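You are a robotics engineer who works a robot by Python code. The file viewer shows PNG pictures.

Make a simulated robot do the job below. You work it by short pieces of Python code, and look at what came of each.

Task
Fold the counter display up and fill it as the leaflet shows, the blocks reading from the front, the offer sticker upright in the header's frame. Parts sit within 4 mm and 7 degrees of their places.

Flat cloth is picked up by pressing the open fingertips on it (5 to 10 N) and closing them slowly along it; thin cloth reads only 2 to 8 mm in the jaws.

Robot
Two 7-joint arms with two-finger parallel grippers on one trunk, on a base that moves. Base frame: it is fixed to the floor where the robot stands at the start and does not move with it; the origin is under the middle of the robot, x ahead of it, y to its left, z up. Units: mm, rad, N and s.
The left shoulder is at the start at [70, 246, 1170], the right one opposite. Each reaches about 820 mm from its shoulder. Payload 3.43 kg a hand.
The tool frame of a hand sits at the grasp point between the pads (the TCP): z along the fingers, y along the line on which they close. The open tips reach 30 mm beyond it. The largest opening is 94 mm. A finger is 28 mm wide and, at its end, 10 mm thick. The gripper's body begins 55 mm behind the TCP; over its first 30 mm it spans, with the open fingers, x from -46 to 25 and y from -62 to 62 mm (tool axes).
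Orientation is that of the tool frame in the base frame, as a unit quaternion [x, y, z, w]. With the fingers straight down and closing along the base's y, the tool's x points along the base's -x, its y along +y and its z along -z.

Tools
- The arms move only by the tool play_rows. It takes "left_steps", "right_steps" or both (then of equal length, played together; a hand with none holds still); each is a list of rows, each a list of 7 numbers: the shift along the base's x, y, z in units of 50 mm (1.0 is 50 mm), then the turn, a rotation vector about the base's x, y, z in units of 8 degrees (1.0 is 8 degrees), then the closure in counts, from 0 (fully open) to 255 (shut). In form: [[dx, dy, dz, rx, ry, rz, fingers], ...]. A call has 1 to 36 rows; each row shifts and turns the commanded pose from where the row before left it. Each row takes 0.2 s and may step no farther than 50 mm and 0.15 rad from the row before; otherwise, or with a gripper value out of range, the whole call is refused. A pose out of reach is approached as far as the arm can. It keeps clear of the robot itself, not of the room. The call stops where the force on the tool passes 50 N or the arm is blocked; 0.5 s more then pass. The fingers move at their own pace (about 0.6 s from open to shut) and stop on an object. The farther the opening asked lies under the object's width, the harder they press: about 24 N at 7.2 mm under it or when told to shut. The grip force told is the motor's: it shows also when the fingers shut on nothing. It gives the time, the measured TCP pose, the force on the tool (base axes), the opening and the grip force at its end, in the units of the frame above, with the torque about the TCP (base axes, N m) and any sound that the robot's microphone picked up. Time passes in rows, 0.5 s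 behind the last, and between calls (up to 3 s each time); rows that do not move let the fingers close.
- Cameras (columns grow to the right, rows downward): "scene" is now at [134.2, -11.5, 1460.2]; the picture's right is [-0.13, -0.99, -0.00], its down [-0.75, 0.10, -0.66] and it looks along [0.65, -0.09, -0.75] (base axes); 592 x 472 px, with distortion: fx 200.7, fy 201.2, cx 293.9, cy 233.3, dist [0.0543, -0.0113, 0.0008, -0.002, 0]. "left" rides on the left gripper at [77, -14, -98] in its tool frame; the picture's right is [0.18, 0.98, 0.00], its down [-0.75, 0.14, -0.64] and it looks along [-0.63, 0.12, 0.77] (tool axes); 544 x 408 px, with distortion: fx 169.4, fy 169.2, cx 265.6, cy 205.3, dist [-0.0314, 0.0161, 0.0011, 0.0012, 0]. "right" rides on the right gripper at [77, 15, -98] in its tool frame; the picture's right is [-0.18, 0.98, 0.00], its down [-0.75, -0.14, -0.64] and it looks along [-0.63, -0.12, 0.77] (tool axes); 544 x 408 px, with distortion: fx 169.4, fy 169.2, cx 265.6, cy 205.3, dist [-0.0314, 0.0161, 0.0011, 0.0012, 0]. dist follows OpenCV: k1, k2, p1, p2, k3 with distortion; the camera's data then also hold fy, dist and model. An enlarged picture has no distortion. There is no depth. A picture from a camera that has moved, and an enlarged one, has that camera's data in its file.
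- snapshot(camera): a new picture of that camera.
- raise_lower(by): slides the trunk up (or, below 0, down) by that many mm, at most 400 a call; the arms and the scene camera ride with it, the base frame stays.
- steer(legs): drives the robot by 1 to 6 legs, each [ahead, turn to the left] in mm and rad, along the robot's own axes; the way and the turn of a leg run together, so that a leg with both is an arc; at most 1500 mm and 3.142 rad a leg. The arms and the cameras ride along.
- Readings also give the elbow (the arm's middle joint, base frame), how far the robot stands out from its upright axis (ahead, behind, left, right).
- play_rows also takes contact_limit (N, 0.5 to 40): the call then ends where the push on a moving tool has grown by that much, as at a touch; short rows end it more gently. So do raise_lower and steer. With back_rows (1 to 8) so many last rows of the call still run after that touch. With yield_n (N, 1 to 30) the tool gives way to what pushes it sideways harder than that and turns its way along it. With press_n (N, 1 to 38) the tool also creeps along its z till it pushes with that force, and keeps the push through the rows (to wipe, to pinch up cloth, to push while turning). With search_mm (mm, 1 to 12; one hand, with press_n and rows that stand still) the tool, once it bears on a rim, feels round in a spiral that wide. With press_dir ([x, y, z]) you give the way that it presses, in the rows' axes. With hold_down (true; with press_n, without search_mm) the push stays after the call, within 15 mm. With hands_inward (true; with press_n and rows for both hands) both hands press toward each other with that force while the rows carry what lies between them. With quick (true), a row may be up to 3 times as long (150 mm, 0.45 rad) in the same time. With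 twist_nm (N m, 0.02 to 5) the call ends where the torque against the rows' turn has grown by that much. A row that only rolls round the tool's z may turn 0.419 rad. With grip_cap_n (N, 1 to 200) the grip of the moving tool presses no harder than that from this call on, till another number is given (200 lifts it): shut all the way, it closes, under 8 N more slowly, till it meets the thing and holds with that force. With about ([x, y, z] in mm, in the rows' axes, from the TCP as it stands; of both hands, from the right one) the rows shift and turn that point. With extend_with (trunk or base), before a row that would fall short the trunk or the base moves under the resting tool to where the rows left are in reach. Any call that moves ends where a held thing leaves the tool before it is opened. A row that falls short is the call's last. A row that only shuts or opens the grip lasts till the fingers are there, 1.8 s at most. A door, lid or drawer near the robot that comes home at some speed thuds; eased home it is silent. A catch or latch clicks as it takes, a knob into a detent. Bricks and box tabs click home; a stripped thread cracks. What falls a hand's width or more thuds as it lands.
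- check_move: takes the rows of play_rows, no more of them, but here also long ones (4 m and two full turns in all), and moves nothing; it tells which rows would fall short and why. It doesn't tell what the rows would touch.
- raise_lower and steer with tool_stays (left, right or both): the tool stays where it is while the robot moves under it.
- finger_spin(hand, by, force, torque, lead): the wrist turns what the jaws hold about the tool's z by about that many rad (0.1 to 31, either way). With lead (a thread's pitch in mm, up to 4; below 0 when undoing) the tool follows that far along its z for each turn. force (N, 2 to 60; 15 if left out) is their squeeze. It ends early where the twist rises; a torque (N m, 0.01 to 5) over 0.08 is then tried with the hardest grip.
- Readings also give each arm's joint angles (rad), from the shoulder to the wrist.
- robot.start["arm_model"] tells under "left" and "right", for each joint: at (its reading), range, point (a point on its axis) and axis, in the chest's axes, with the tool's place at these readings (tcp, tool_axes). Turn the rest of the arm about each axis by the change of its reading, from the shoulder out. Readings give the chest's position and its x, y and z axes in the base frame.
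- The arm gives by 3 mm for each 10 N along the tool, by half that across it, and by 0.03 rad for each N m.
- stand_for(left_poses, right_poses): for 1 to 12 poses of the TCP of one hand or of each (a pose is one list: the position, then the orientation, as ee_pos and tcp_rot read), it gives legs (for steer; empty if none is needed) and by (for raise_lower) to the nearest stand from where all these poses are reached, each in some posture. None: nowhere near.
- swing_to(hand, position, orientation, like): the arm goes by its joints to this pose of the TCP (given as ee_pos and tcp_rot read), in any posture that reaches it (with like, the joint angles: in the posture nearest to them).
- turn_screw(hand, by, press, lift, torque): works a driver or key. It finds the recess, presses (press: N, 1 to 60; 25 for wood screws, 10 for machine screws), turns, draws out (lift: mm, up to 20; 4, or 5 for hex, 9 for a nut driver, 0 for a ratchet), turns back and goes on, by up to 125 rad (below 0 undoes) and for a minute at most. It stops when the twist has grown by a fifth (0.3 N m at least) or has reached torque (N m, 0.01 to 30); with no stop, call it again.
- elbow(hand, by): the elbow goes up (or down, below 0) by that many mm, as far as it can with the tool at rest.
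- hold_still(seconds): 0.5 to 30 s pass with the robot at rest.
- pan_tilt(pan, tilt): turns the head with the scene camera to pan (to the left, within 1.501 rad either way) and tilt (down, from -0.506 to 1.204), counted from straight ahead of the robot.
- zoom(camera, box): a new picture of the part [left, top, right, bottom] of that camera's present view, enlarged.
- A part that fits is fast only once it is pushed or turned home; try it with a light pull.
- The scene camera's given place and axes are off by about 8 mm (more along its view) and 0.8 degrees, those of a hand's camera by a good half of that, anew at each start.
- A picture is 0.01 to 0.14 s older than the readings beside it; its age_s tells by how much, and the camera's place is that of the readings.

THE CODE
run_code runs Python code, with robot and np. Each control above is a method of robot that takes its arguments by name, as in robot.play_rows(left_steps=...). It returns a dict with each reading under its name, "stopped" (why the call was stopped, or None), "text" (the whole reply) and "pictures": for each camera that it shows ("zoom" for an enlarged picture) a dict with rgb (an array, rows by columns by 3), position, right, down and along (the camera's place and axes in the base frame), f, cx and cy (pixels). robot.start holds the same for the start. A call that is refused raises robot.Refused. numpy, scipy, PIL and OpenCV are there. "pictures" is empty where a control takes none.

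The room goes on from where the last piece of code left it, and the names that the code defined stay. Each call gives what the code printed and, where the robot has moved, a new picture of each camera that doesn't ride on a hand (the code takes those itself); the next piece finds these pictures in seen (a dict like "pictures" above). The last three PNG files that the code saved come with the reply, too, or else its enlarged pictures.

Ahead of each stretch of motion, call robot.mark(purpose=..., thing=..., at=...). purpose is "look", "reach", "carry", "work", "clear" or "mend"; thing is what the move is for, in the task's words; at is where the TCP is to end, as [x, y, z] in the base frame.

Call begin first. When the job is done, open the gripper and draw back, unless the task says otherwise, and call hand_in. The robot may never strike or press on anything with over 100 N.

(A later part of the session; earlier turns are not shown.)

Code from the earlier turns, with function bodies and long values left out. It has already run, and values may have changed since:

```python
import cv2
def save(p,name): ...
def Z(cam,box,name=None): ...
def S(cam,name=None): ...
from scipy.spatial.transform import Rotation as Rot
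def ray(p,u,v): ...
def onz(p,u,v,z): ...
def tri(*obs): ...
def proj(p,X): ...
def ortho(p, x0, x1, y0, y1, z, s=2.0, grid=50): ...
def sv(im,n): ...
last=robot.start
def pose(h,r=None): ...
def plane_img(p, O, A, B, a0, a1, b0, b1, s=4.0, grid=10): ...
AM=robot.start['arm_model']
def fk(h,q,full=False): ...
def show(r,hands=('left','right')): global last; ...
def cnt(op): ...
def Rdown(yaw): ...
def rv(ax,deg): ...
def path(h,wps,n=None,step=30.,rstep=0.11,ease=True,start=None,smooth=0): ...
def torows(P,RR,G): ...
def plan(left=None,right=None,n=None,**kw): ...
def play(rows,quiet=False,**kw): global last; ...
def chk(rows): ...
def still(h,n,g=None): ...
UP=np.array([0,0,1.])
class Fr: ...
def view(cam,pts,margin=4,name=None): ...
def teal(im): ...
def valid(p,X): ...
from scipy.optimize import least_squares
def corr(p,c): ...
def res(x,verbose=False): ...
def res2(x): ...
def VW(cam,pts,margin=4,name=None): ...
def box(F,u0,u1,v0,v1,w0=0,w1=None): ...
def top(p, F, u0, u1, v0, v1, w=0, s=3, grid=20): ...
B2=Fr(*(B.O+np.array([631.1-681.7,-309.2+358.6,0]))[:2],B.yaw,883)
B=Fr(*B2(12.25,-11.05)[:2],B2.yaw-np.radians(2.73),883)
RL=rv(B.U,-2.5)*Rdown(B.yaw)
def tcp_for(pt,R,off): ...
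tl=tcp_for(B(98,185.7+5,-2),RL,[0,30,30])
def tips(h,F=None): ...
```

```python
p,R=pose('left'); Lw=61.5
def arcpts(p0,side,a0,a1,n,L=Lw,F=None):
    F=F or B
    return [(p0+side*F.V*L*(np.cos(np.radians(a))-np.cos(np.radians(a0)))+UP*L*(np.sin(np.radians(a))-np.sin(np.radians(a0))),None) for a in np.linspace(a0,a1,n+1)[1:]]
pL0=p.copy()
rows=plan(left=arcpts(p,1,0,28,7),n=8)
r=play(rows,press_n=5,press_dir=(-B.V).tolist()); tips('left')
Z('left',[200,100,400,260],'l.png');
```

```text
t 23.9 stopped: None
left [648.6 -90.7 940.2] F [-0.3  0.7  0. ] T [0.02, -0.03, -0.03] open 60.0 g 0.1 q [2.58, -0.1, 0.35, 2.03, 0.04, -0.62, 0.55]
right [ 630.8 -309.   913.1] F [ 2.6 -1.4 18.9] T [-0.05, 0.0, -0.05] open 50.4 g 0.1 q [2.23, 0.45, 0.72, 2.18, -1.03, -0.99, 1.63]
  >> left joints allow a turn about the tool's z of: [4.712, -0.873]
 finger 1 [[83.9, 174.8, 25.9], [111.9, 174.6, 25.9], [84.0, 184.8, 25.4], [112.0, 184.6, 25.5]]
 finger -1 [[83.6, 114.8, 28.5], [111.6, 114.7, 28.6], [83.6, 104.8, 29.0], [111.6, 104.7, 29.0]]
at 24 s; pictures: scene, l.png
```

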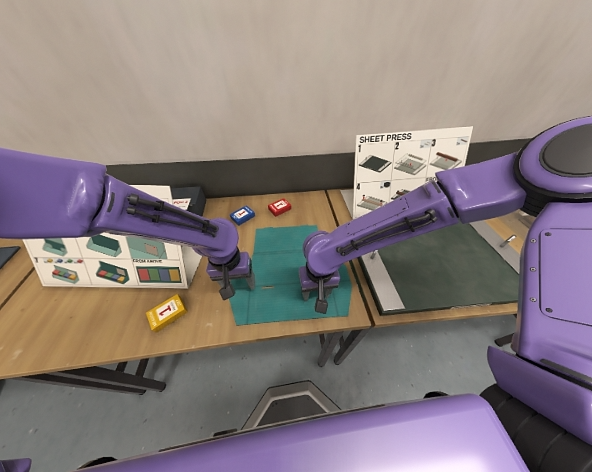

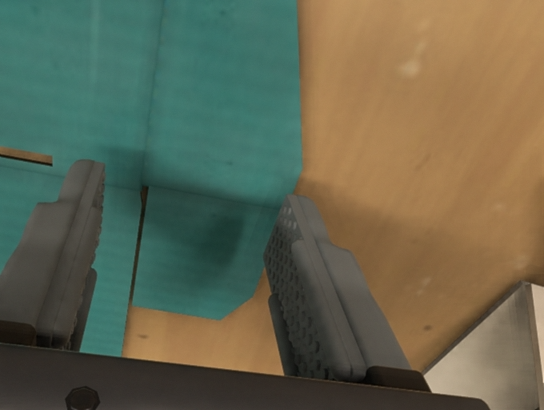

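```python
def wingpts(side,th,ear=0,F=None):
    F=F or B; t=np.radians(th); e=np.radians(ear)
    A=side*F.V*np.cos(t)+UP*np.sin(t); Nn=-side*F.V*np.sin(t)+UP*np.cos(t)  # A along the wall, Nn inner normal
    O=F(0,side*125.3,0); W=lambda u,s:O+u*F.U+s*A
    E=lambda d,s:W(107,s)+d*(F.U*np.cos(e)+Nn*np.sin(e))
    return np.array([W(0,0),W(0,27),W(87,60.5),W(107,60.5),E(50,60.5),E(69,50),E(69,2.5),E(0,2.5)])
def draw(p,polys,name=None,scale=1.5):
    im=cv2.resize(p['rgb'],None,fx=scale,fy=scale,interpolation=cv2.INTER_CUBIC)
    cols=[(255,0,0),(255,255,0),(0,0,255),(255,0,255),(255,255,255),(0,255,0)]
    for i,P in enumerate(polys):
        uv=(proj(p,P)+0.5)*scale-0.5
        cv2.polylines(im,[(uv*16).astype(np.int32)],True,cols[i%6],1,cv2.LINE_AA,4)
    if name: sv(im,name)
    return im
a=VW('left',box(B,-5,180,110,195,0,30)); b=VW('right',box(B,-5,180,110,195,0,40)); c=VW('scene',box(B,-5,180,110,195,0,40))
for p_,n_ in((a,'o1.png'),(b,'o2.png'),(c,'o3.png')): draw(p_,[wingpts(1,t) for t in(0,15,30)],n_)
```

```text
at 24 s; pictures: o1.png, o2.png, o3.png
```

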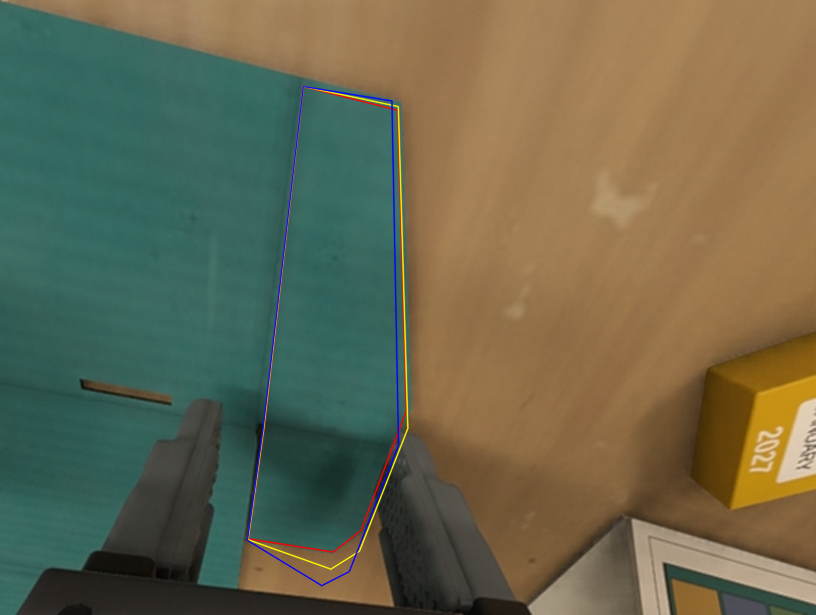

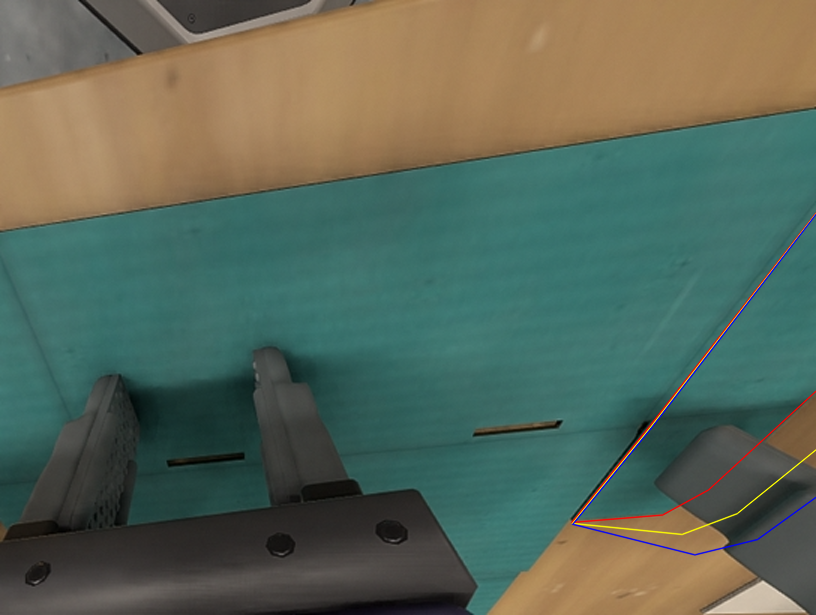

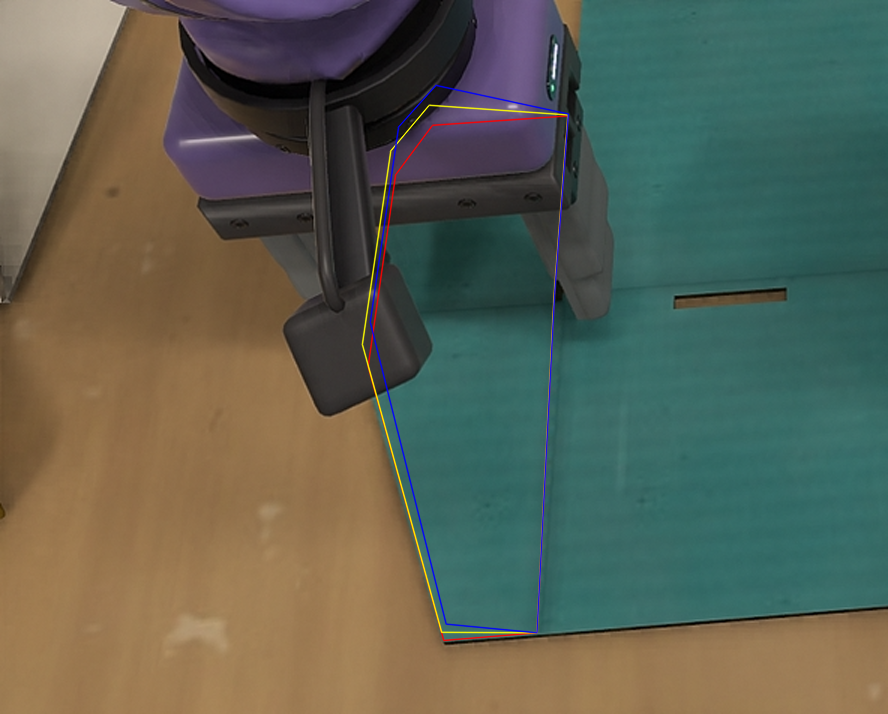

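```python
tl=tcp_for(B(98,187+3.5,-3),RL,[0,40,30])
robot.mark(purpose="mend",thing="left side wall",at=tl.tolist())
p,R=pose('left')
r=play(plan(left=[(tl+[0,0,16],RL,cnt(80)),(tl+[0,0,5],RL)],step=10),quiet=True)
r=play(plan(left=[(tl-[0,0,3],RL)],step=2,ease=False),contact_limit=2.5); tips('left')
r=play(still('left',4),press_n=8,press_dir=(-B.V).tolist(),hold_down=True); tips('left')
```

```text
t 27.1 stopped: stopped in row 5 (left hand): the force on the tool changed by as much as was asked; the commanded pose now lies on the row's line, as far along as the tool got
left [649.8 -85.  912.8] F [ 0.5 -0.3 -0.1] T [0.0, 0.0, 0.03] open 80.0 g 0.1 q [2.5, -0.12, 0.32, 2.01, 0.01, -0.56, 0.52]
right [ 630.7 -308.9  913.1] F [ 2.9 -2.4 19.5] T [-0.07, 0.04, -0.03] open 50.4 g 0.1 q [2.23, 0.45, 0.72, 2.18, -1.03, -0.99, 1.63]
  >> left joints allow a turn about the tool's z of: [4.538, -0.873]
  >> stopped in row 5 (left hand): the force on the tool changed by as much as was asked; the commanded pose now lies on the row's line, as far along as the tool got
 finger 1 [[85.0, 190.2, -1.9], [113.0, 190.4, -2.0], [85.0, 200.2, -2.3], [113.0, 200.4, -2.4]]
 finger -1 [[85.4, 110.3, 1.6], [113.4, 110.5, 1.6], [85.5, 100.3, 2.0], [113.5, 100.5, 2.0]]
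t 28.2 stopped: None
left [650.4 -89.  911.6] F [0.5 5.4 1.2] T [0.24, 0.01, -0.02] open 81.2 g 2.0 q [2.5, -0.13, 0.33, 2.0, 0.02, -0.56, 0.54]
right [ 630.7 -308.8  913.1] F [ 3.  -4.8 19.4] T [-0.05, 0.05, -0.06] open 50.4 g 0.1 q [2.23, 0.45, 0.72, 2.18, -1.03, -0.99, 1.63]
  >> left joints allow a turn about the tool's z of: [4.538, -0.698]
 finger 1 [[85.3, 186.9, -2.9], [113.3, 187.1, -3.0], [85.3, 196.9, -3.3], [113.3, 197.1, -3.4]]
 finger -1 [[85.7, 105.8, 0.3], [113.7, 105.9, 0.2], [85.8, 95.8, 0.7], [113.8, 95.9, 0.6]]
at 28 s; pictures: scene
```

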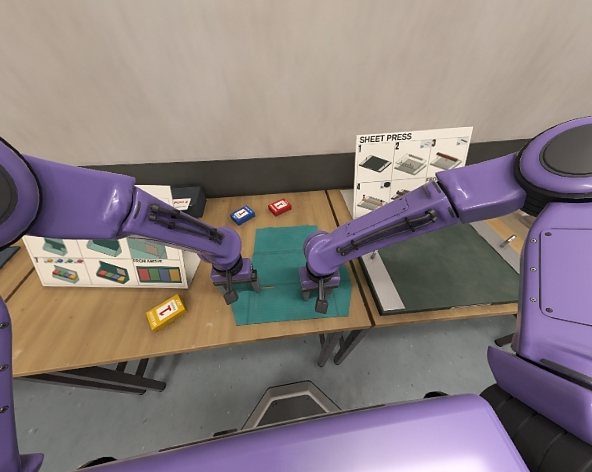

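```python
def edge_arc(h,side,a0,a1,n,frac,L=61.7,F=None):
    F=F or B; p,R=pose(h); off=np.array([0,side*last[h+'_opening']/2,30]); c=p+R.apply(off); out=[]
    for a in np.linspace(a0,a1,n+1)[1:]:
        c2=c+side*F.V*L*(np.cos(np.radians(a))-np.cos(np.radians(a0)))+UP*L*(np.sin(np.radians(a))-np.sin(np.radians(a0)))
        R2=rv(F.U,side*frac*(a-a0))*R
        out.append((c2-R2.apply(off),R2))
    return out
robot.mark(purpose="work",thing="fold the left side wall up",at=B(98,70,75).tolist())
r=play(plan(left=edge_arc('left',1,0,10,4,0.35),n=5),press_n=8,press_dir=(-B.V).tolist(),hold_down=True); tips('left')
a=VW('left',box(B,-5,180,110,195,0,30)); b=VW('right',box(B,-5,180,110,195,0,40))
for p_,n_ in((a,'o1.png'),(b,'o2.png')): draw(p_,[wingpts(1,t) for t in(0,10)],n_)
```

```text
t 29.6 stopped: None
left [649.8 -93.  919.3] F [ 0.4  7.  -0.3] T [0.2, 0.0, -0.02] open 81.5 g 3.7 q [2.54, -0.2, 0.34, 2.0, 0.04, -0.61, 0.59]
right [ 630.6 -308.8  913.1] F [ 2.8 -5.3 19.3] T [-0.08, 0.04, -0.03] open 50.4 g 0.1 q [2.23, 0.45, 0.72, 2.18, -1.03, -0.99, 1.63]
  >> left joints allow a turn about the tool's z of: [4.712, -0.349]
 finger 1 [[84.7, 185.0, 7.2], [112.7, 185.1, 7.2], [84.6, 195.0, 7.4], [112.6, 195.1, 7.4]]
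 finger -1 [[84.9, 103.6, 5.4], [112.9, 103.6, 5.4], [84.9, 93.6, 5.2], [112.9, 93.6, 5.2]]
at 30 s; pictures: scene, o1.png, o2.png
```

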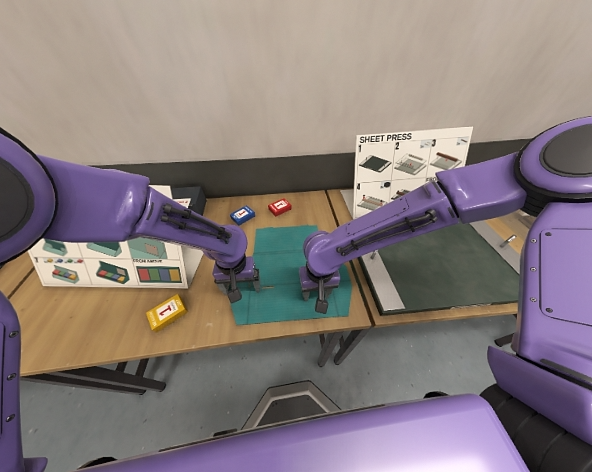

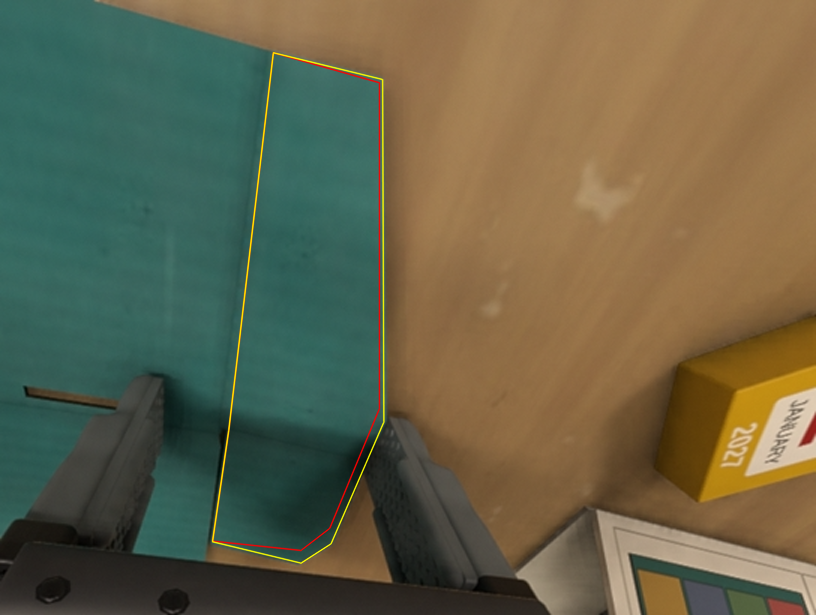

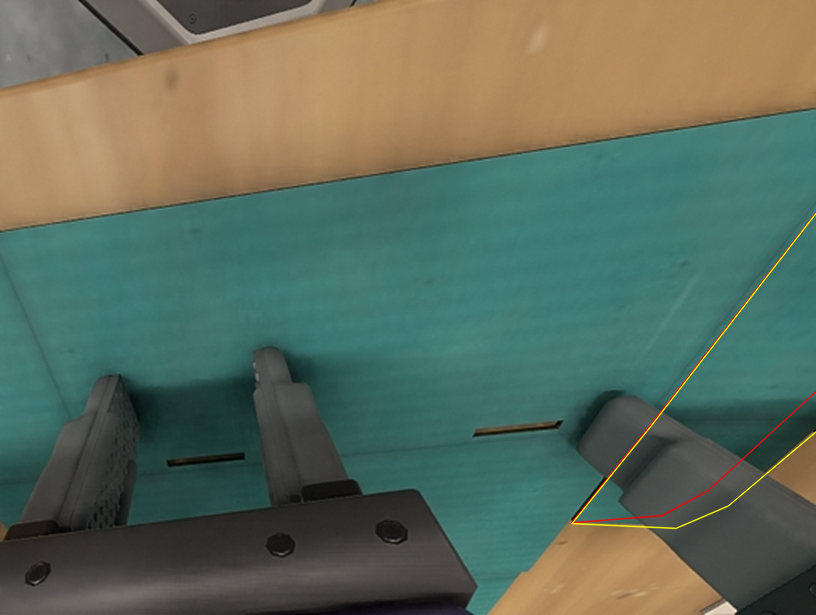

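```python
rows=plan(left=edge_arc('left',1,10,50,10,0.3),n=12); chk(rows)
d=-(B.V*np.cos(np.radians(20))+UP*np.sin(np.radians(20)))
r=play(rows,press_n=8,press_dir=d.tolist(),hold_down=True); tips('left')
a=VW('left',box(B,-5,180,110,195,0,60)); b=VW('right',box(B,-5,180,110,195,0,60))
for p_,n_ in((a,'o1.png'),(b,'o2.png')): draw(p_,[wingpts(1,t) for t in(0,25,50)],n_)
```

```text
CHECK: every row is in reach
t 31.7 stopped: stopped in row 9 (right hand): the arm was blocked (hand on something outside); the commanded pose is now the measured one
left [ 650.9 -106.9  936.2] F [-0.7  0.   0. ] T [0.03, -0.02, -0.02] open 80.1 g 0.2 q [2.6, -0.31, 0.38, 1.95, 0.09, -0.74, 0.71]
right [ 631.9 -309.8  912.4] F [ 0.3  0.  -0.3] T [-0.02, -0.01, 0.03] open 50.7 g 0.0 q [2.23, 0.45, 0.72, 2.18, -1.02, -1.0, 1.62]
  >> left joints allow a turn about the tool's z of: [5.411, 0.0]
  >> the left upper arm leant on something, up to 43 N
  >> hardest press of base, trunk or arm so far: 42 N
  >> stops so far: 1
  >> stopped in row 9 (right hand): the arm was blocked (hand on something outside); the commanded pose is now the measured one
 finger 1 [[84.5, 173.1, 28.5], [112.5, 173.4, 28.5], [84.4, 183.0, 29.8], [112.4, 183.3, 29.7]]
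 finger -1 [[85.2, 93.7, 18.4], [113.2, 93.9, 18.4], [85.3, 83.7, 17.2], [113.3, 84.0, 17.1]]
at 32 s; hardest press of base, trunk or arm so far: 42 N; pictures: scene, o1.png, o2.png
```

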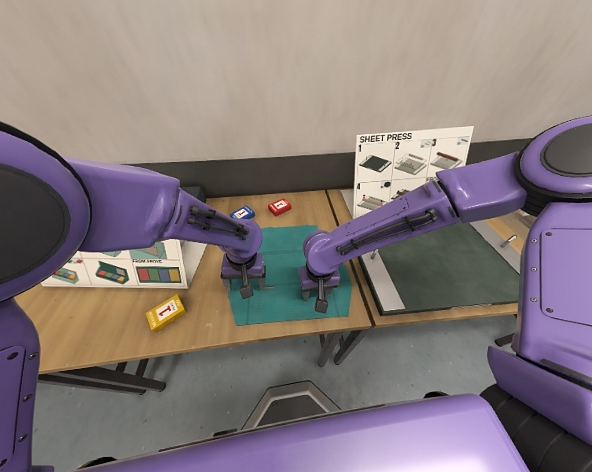

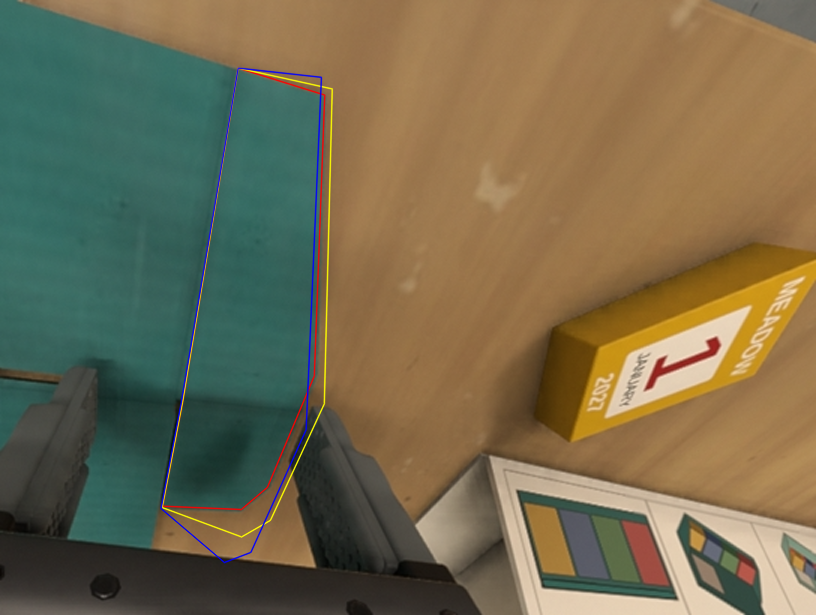

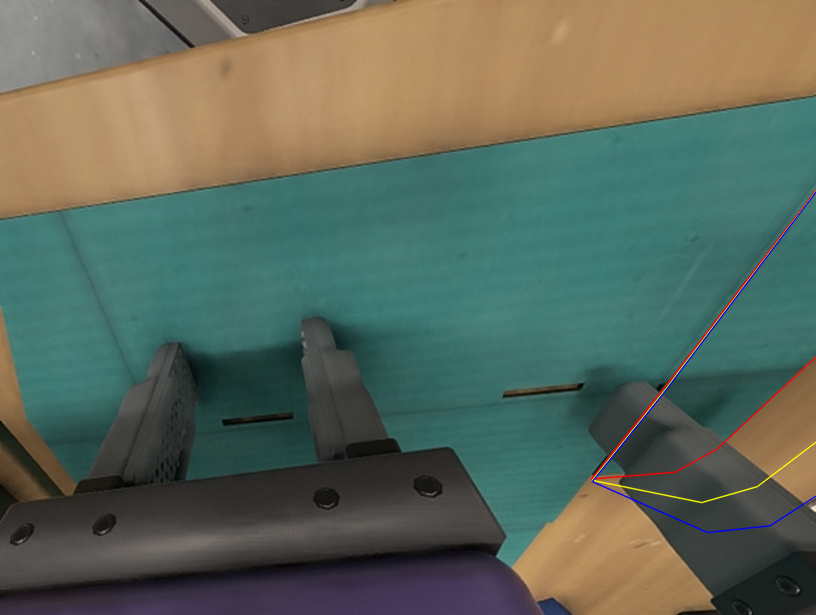

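```python
def chest(r=None):
    r=r or last; return np.array(r['chest position'],float),np.array(r['chest axes'],float).T
def ik(h,P,R,q0,ch=None,q2=None,w0=0.02):
    c,C=ch or chest(); Pc=C.T@(np.array(P)-c); Rc=C.T@R.as_matrix(); rg=np.array(AM[h]['range'])
    q0=np.clip(np.array(q0,float),rg[:,0]+1e-3,rg[:,1]-1e-3)
    def f(q):
        p,Rm=fk(h,q); e=np.r_[(p-Pc),300*Rot.from_matrix(Rm@Rc.T).as_rotvec(),w0*50*(q-q0)]
        return np.r_[e,100*(q[1]-q2)] if q2 is not None else e
    s=least_squares(f,q0,bounds=(rg[:,0],rg[:,1])); return s.x,np.linalg.norm(f(s.x)[:6])
def links(h,q,ch=None):
    c,C=ch or chest(); p,Rm,pts,axs=fk(h,q,True); return (C@pts.T).T+c
print(last['chest axes'],last['chest position'],last['left_elbow'],last['right_elbow'])
P,R=pose('left'); q=np.array(last['left_joint angles'])
print(links('left',q)[3])
for q2 in(-0.1,0.1,0.3,0.5,0.7,0.9):
    q,e=ik('left',P,R,q,q2=q2); print(q2,q,round(e,1),links('left',q)[3])
```

```text
[[0.9919, 0.1271, -0.0003], [-0.1271, 0.9919, 0.0001], [0.0003, -0.0001, 1.0]] [243.0, -248.2, 1169.1] [455.7, -72.2, 1388.6] [577.9, -562.1, 1316.4]
[ 455.84  -71.91 1388.71]
-0.1 [ 2.51 -0.1   0.49  1.96 -0.31 -0.8   1.04] 0.0 [ 475.85  -13.06 1384.55]
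0.1 [ 2.39  0.1   0.61  1.96 -0.6  -0.96  1.32] 0.0 [ 494.27   44.35 1363.23]
0.3 [ 2.21  0.3   0.79  1.96 -0.81 -1.2   1.55] 0.0 [ 509.73  100.27 1321.8 ]
0.5 [ 1.92  0.5   1.09  1.96 -0.97 -1.55  1.77] 0.0 [ 519.72  152.21 1246.85]
0.7 [ 1.45  0.61  1.57  1.97 -1.04 -2.04  1.99] 3.6 [ 512.49  178.56 1137.86]
0.9 [ 1.45  0.64  1.57  2.   -1.05 -2.02  1.97] 10.7 [ 507.21  185.43 1138.02]
at 32 s; hardest press of base, trunk or arm so far: 42 N; pictures: none, as the robot has not moved
```

```python
robot.mark(purpose="mend",thing="left elbow away from the head",at=pose('left')[0].tolist())
r=robot.elbow(hand='left',by=-70); show(r); print(r['left_elbow'])
a=VW('scene',box(B,-50,370,-200,200)); sv(top(a,B,-60,380,-200,200,s=2.2),'o1.png')
```

```text
t 33.4 stopped: None
left [ 651.1 -106.9  936.3] F [ 0.7  0.5 -1.3] T [-0.03, 0.0, -0.01] open 80.1 g 0.1 q [2.2, 0.3, 0.8, 1.95, -0.82, -1.21, 1.55]
right [ 632.1 -310.1  912.4] F [0.3 0.4 0.6] T [0.0, 0.0, 0.03] open 50.4 g 0.1 q [2.23, 0.45, 0.72, 2.18, -1.02, -0.99, 1.63]
  >> the left upper arm leant on something, up to 22 N
  >> hardest press of base, trunk or arm so far: 42 N
  >> stops so far: 1
[510.7, 100.6, 1321.1]
at 33 s; hardest press of base, trunk or arm so far: 42 N; pictures: scene, o1.png
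```

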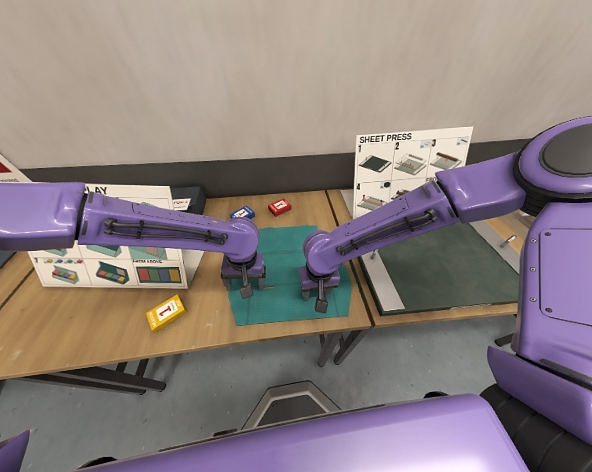

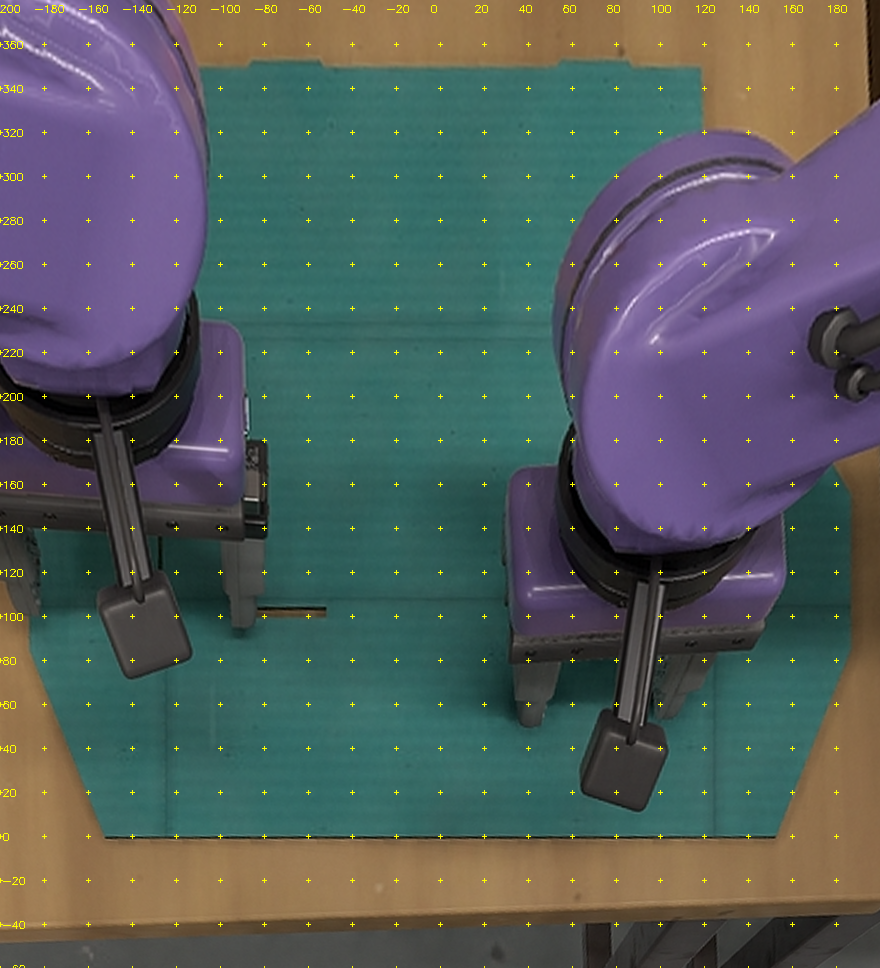

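```python
def wedge(side,u,v,w,al,op,F=None):
    F=F or B; R=rv(F.U,-side*al)*Rdown(F.yaw)
    return (tcp_for(F(u,v,w),R,[0,side*op/2,30]),R,cnt(op))
pr_,_=pose('right')
robot.mark(purpose="reach",thing="counter display blank",at=B(108,-25,30).tolist())
rows=plan(right=[(pr_+[0,0,7],None),(B(108,-25,38),Rdown(B.yaw),cnt(80)),(B(108,-25,33),None)],left=[wedge(1,24,185,30,30,50)],step=18,rstep=0.09,smooth=0)
chk(rows); r=play(rows)
robot.mark(purpose="work",thing="draw the blank over the table's edge",at=B(108-80,-25,30).tolist())
r=play(still('right',5),press_n=16,hold_down=True)
```

```text
CHECK: every row is in reach
t 36.7 stopped: None
left [573.  -63.2 951.9] F [0.1 0.7 0.5] T [0.0, 0.0, -0.01] open 49.8 g 0.1 q [2.22, 1.16, 0.71, 2.38, -0.98, -0.92, 1.1]
right [ 668.4 -259.   915.2] F [-0.5 -0.3 -0.4] T [0.02, 0.0, -0.04] open 80.3 g 0.0 q [2.14, 0.31, 0.8, 1.95, -0.89, -1.05, 1.63]
  >> left joints allow a turn about the tool's z of: [4.189, -3.665]
  >> right joints allow a turn about the tool's z of: [2.269, -5.061]
  >> hardest press of base, trunk or arm so far: 42 N
  >> stops so far: 1
t 37.9 stopped: None
left [571.9 -64.6 953.1] F [-0.1  0.5 -0.5] T [0.03, 0.0, -0.02] open 49.8 g 0.1 q [2.22, 1.16, 0.71, 2.38, -0.98, -0.91, 1.1]
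right [ 669.  -259.6  912.8] F [-0.9 -0.9 15.3] T [0.06, 0.09, 0.06] open 79.5 g 0.0 q [2.14, 0.31, 0.8, 1.95, -0.9, -1.04, 1.62]
  >> right joints allow a turn about the tool's z of: [2.269, -5.061]
  >> hardest press of base, trunk or arm so far: 42 N
  >> stops so far: 1
at 38 s; hardest press of base, trunk or arm so far: 42 N; pictures: scene
```

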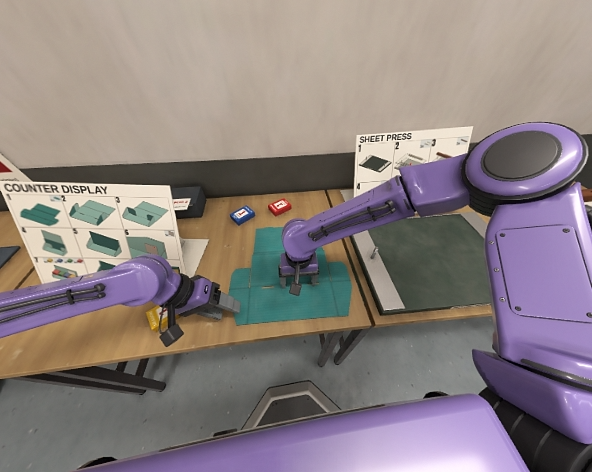

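```python
p0_=pose('right')[0]
r=robot.steer(legs=[[-80,0]]); show(r); print(r['robot x, y, heading'],r['stands out'])
Bp=Fr(*(B.O+pose('right')[0]-p0_)[:2],B.yaw,883)
a=VW('scene',box(Bp,-20,370,-200,200)); sv(top(a,Bp,-30,380,-200,200,s=2.5),'o1.png')
b=VW('left',box(Bp,-10,120,60,200)); sv(top(b,Bp,-30,130,40,220,s=4),'o2.png')
```

```text
t 39.9 stopped: stopped in leg 1: the force on the tool passed its limit at 81 N (the readings are from after the stop); the commanded pose is now the measured one
left [549.2 -67.4 952.5] F [-0.7 -0.1 -0.2] T [-0.01, 0.01, 0.0] open 49.8 g 0.1 q [2.22, 1.16, 0.71, 2.38, -0.98, -0.92, 1.1]
right [ 649.8 -261.6  914.2] F [ 0.7 -0.2  0. ] T [-0.03, 0.0, 0.01] open 80.1 g 0.0 q [2.15, 0.3, 0.8, 1.94, -0.89, -1.04, 1.62]
  >> hardest press of base, trunk or arm so far: 42 N
  >> stops so far: 2, the hardest at 81 N
  >> stopped in leg 1: the force on the tool passed its limit at 81 N (the readings are from after the stop); the commanded pose is now the measured one
[219.6, -250.8, 0.126] [478.0, 272.0, 578.0, 383.0]
at 40 s; hardest force stop 81 N; hardest press of base, trunk or arm so far: 42 N; pictures: scene, o1.png, o2.png
```

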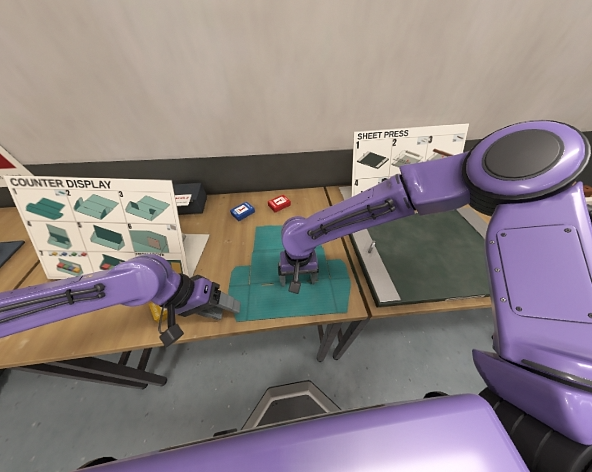

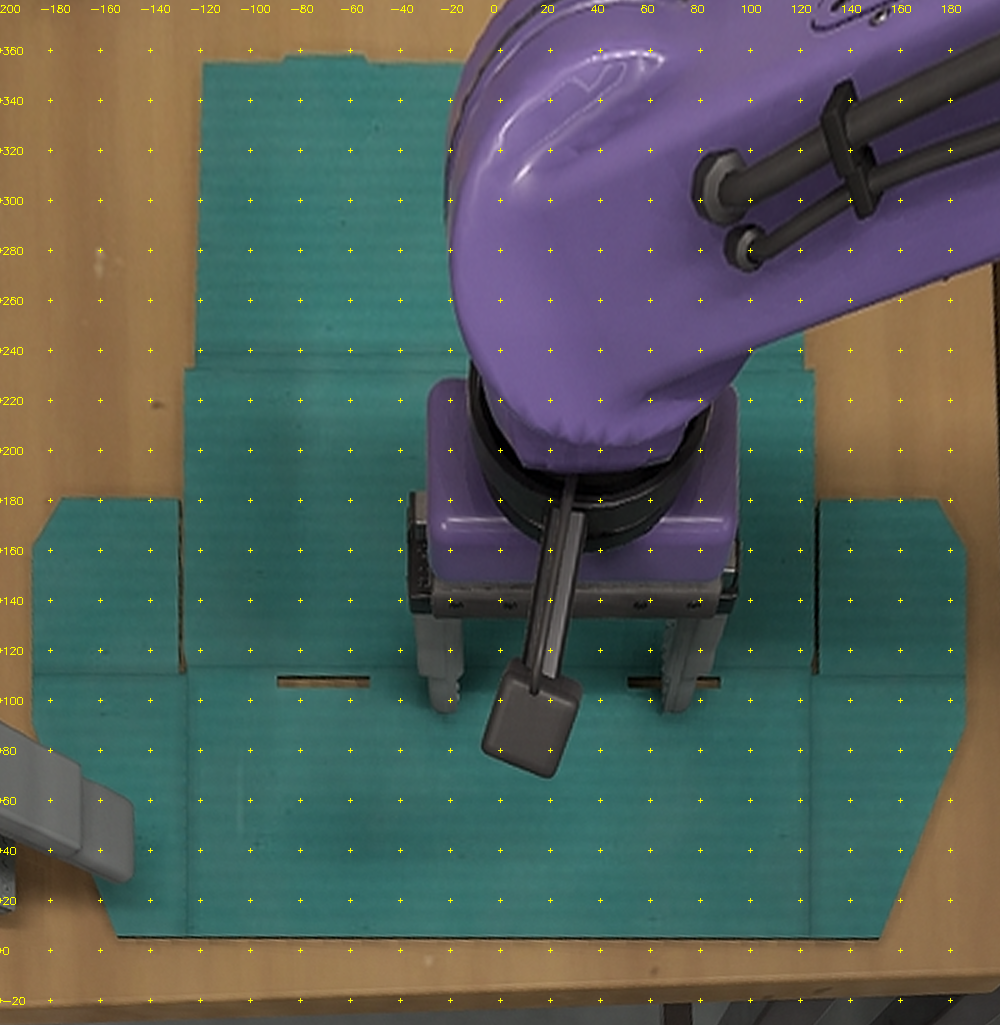

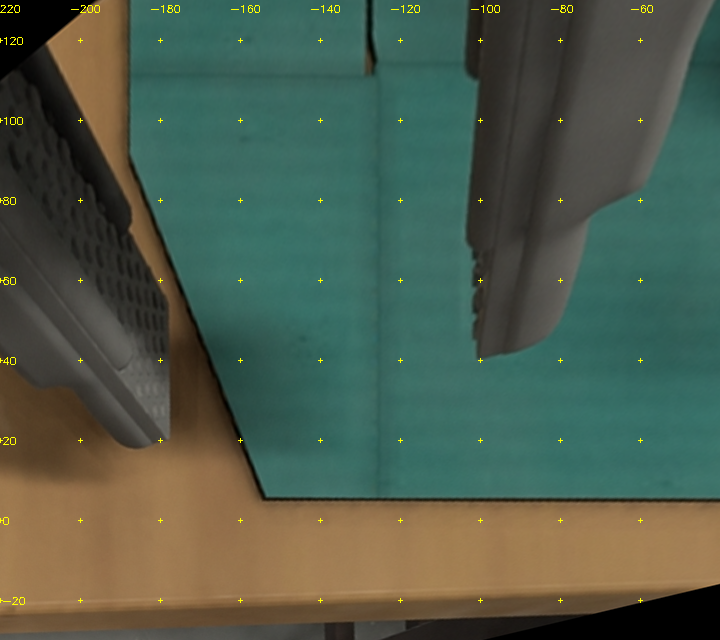

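```python
B=Fr(*Bp(5.3,1)[:2],Bp.yaw,883)
p,R=pose('right'); p0_=p.copy()
robot.mark(purpose="work",thing="draw the blank over the table's edge",at=(p-68*B.U).tolist())
r=play(still('right',5),press_n=10,hold_down=True)
rows=plan(right=[(pose('right')[0]-68*B.U,rv(UP,2.3)*R)],step=6)
r=play(rows,press_n=10)
d=pose('right')[0]-p0_; O=p0_+d+rv(UP,2.3).apply(B.O-p0_)
Bp=Fr(O[0],O[1],B.yaw+np.radians(2.3),883)
a=VW('scene',box(Bp,-20,370,-200,200)); sv(top(a,Bp,-30,380,-200,200,s=2.5),'o1.png')
b=VW('left',box(Bp,-10,120,60,200)); sv(top(b,Bp,-30,130,40,220,s=4),'o2.png')
```

```text
t 41.1 stopped: None
left [547.4 -67.  952.8] F [ 0.5 -0.9 -0.5] T [-0.01, 0.01, -0.01] open 49.8 g 0.1 q [2.22, 1.16, 0.71, 2.38, -0.98, -0.91, 1.1]
right [ 650.2 -259.9  913.3] F [ 0.1 -1.9 10.5] T [0.03, 0.11, 0.05] open 79.5 g 0.0 q [2.14, 0.3, 0.79, 1.93, -0.89, -1.04, 1.61]
  >> right joints allow a turn about the tool's z of: [2.269, -5.061]
  >> hardest press of base, trunk or arm so far: 42 N
  >> stops so far: 2, the hardest at 81 N
t 44.6 stopped: None
left [549.3 -69.2 953.4] F [-0.5 -0.9  0.3] T [0.02, 0.01, 0.01] open 49.8 g 0.1 q [2.22, 1.16, 0.71, 2.38, -0.98, -0.92, 1.1]
right [ 583.7 -265.5  912.7] F [ 4.2 -0.1 10. ] T [0.14, 0.03, -0.06] open 80.1 g 0.1 q [2.25, 0.26, 0.77, 2.16, -0.98, -0.92, 1.74]
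  >> right joints allow a turn about the tool's z of: [2.094, -5.061]
  >> hardest press of base, trunk or arm so far: 42 N
  >> stops so far: 2, the hardest at 81 N
at 45 s; hardest press of base, trunk or arm so far: 42 N; pictures: scene, o1.png, o2.png
```

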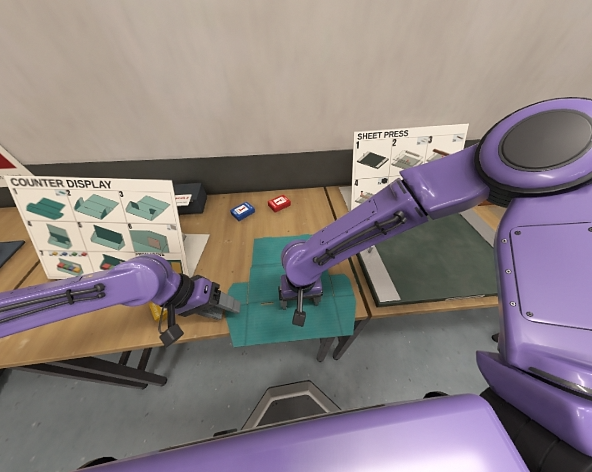

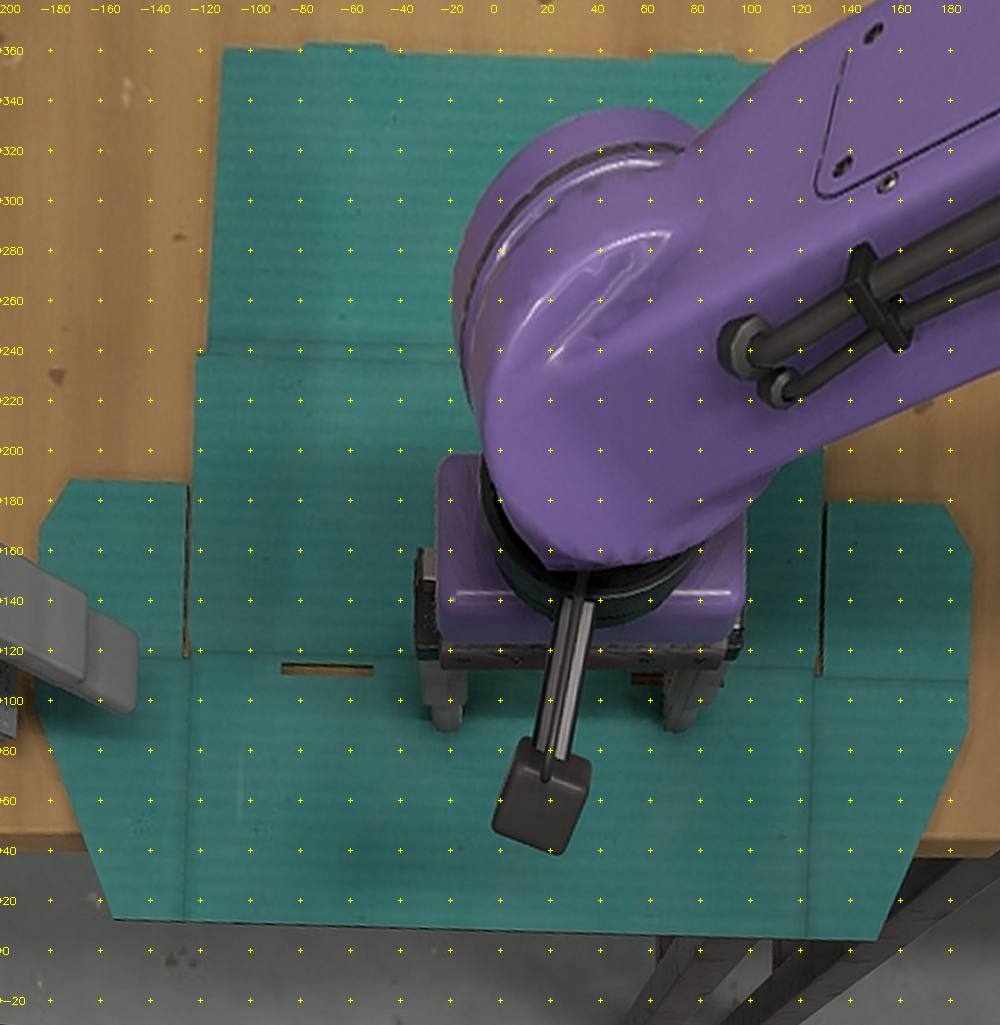

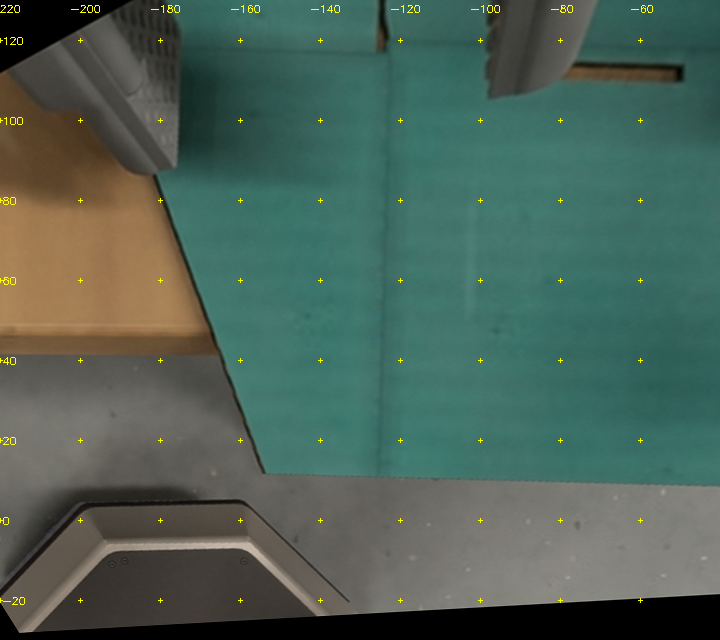

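```python
B=Fr(*Bp(7.9,1.75)[:2],Bp.yaw-np.radians(1.54),883); print(B.O,np.degrees(B.yaw))
for back in (0,60,100):
    c,C=chest(); ch=(c-back*C[:,0],C)
    for h,side in(('left',1),('right',-1)):
        for nm,w in(('start',wedge(side,14,178,-14,30,50)),('end',wedge(side,14,100,25,30,50)),('hold',(B(80,side*25,30),Rdown(B.yaw)))):
            q,e=ik(h,w[0],w[1],last[h+'_joint angles'],ch); print(back,h,nm,q,round(e,1),links(h,q,ch)[3])
```

```text
[ 487.55 -248.94  883.  ] 4.488423765715989
0 left start [ 2.07  1.24  0.66  2.51 -1.33 -0.84  1.24] 5.6 [ 327.63  283.45 1200.95]
0 left end [ 2.09  0.87  0.86  2.51 -1.35 -0.72  1.61] 4.6 [ 413.73  232.51 1252.85]
0 left hold [ 2.17  0.07  0.91  2.01 -0.89 -0.98  1.77] 0.0 [ 503.59   33.15 1317.39]
0 right start [ 1.9   0.01  1.08  2.02 -1.66 -0.62  2.37] 0.0 [ 591.02 -426.91 1249.08]
0 right end [ 2.05  0.29  1.05  2.29 -1.59 -0.6   2.28] 0.0 [ 581.59 -509.29 1288.79]
0 right hold [ 2.26  0.26  0.77  2.19 -0.98 -0.9   1.79] 0.0 [ 555.22 -509.6  1335.29]
60 left start [ 2.09  1.09  0.68  2.33 -1.13 -0.77  1.08] 0.0 [ 304.64  259.98 1223.84]
60 left end [ 2.12  0.8   0.83  2.33 -1.11 -0.68  1.35] 0.0 [ 364.9   211.56 1266.26]
60 left hold [ 2.09  0.09  0.9   1.81 -0.82 -1.07  1.62] 0.0 [ 454.39   33.26 1296.43]
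60 right start [ 2.03 -0.05  0.94  1.86 -1.27 -0.4   1.92] 0.0 [ 516.04 -419.69 1281.86]
60 right end [ 2.14  0.24  0.93  2.12 -1.25 -0.45  1.83] 0.0 [ 512.86 -507.28 1308.79]
60 right hold [ 2.18  0.28  0.78  1.99 -0.89 -1.    1.63] 0.0 [ 508.81 -521.83 1313.79]
100 left start [ 2.03  1.02  0.76  2.19 -0.99 -0.79  0.98] 0.0 [ 286.39  244.66 1225.28]
100 left end [ 2.07  0.77  0.87  2.19 -0.98 -0.73  1.21] 0.0 [ 335.96  200.67 1259.38]
100 left hold [ 2.03  0.09  0.9   1.67 -0.77 -1.13  1.52] 0.0 [ 421.7    27.99 1281.09]
100 right start [ 1.93  0.    0.98  1.74 -1.12 -0.5   1.71] 0.0 [ 489.26 -438.72 1256.86]
100 right end [ 2.05  0.28  0.97  2.   -1.1  -0.55  1.64] 0.0 [ 483.58 -522.22 1286.09]
100 right hold [ 2.11  0.28  0.8   1.85 -0.84 -1.06  1.53] 0.0 [ 477.63 -524.86 1298.3 ]
at 45 s; hardest press of base, trunk or arm so far: 42 N; pictures: none, as the robot has not moved
```

```python
p,R=pose('right')
robot.mark(purpose="reach",thing="left side wall",at=wedge(1,14,178,-14,30,50)[0].tolist())
r=play(plan(right=[(B(84,-25,50),Rdown(B.yaw))],step=10),quiet=True)
r=robot.steer(legs=[[-80,0]],tool_stays='right'); show(r); print(r['robot x, y, heading']); tips('left'); tips('right')
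a=VW('scene',box(B,-20,370,-200,200)); sv(top(a,B,-30,380,-200,200,s=2.5),'o1.png')
b=VW('left',box(B,-10,120,60,200)); sv(top(b,B,-30,130,40,220,s=4),'o2.png')
```

```text
t 48.4 stopped: None
left [469.7 -77.5 951.6] F [0.  0.3 0.7] T [0.02, 0.03, -0.04] open 49.8 g 0.1 q [2.22, 1.16, 0.71, 2.38, -0.98, -0.92, 1.1]
right [ 574.  -268.5  928.4] F [0.3 0.1 0. ] T [-0.06, -0.02, -0.03] open 80.1 g 0.1 q [2.18, 0.29, 0.8, 1.92, -0.8, -1.07, 1.56]
  >> hardest press of base, trunk or arm so far: 42 N
  >> stops so far: 2, the hardest at 81 N
[138.1, -260.5, 0.129]
 finger 1 [[-18.3, 178.8, 30.1], [9.7, 178.6, 30.2], [-18.2, 187.4, 25.1], [9.8, 187.2, 25.1]]
 finger -1 [[-18.6, 135.8, 55.2], [9.4, 135.6, 55.3], [-18.7, 127.2, 60.3], [9.3, 126.9, 60.3]]
 finger 1 [[70.3, 13.5, 15.2], [98.3, 13.6, 15.0], [70.3, 23.5, 15.1], [98.3, 23.6, 14.9]]
 finger -1 [[70.6, -66.6, 15.8], [98.6, -66.5, 15.6], [70.7, -76.6, 15.9], [98.7, -76.5, 15.7]]
at 48 s; hardest press of base, trunk or arm so far: 42 N; pictures: scene, o1.png, o2.png
```

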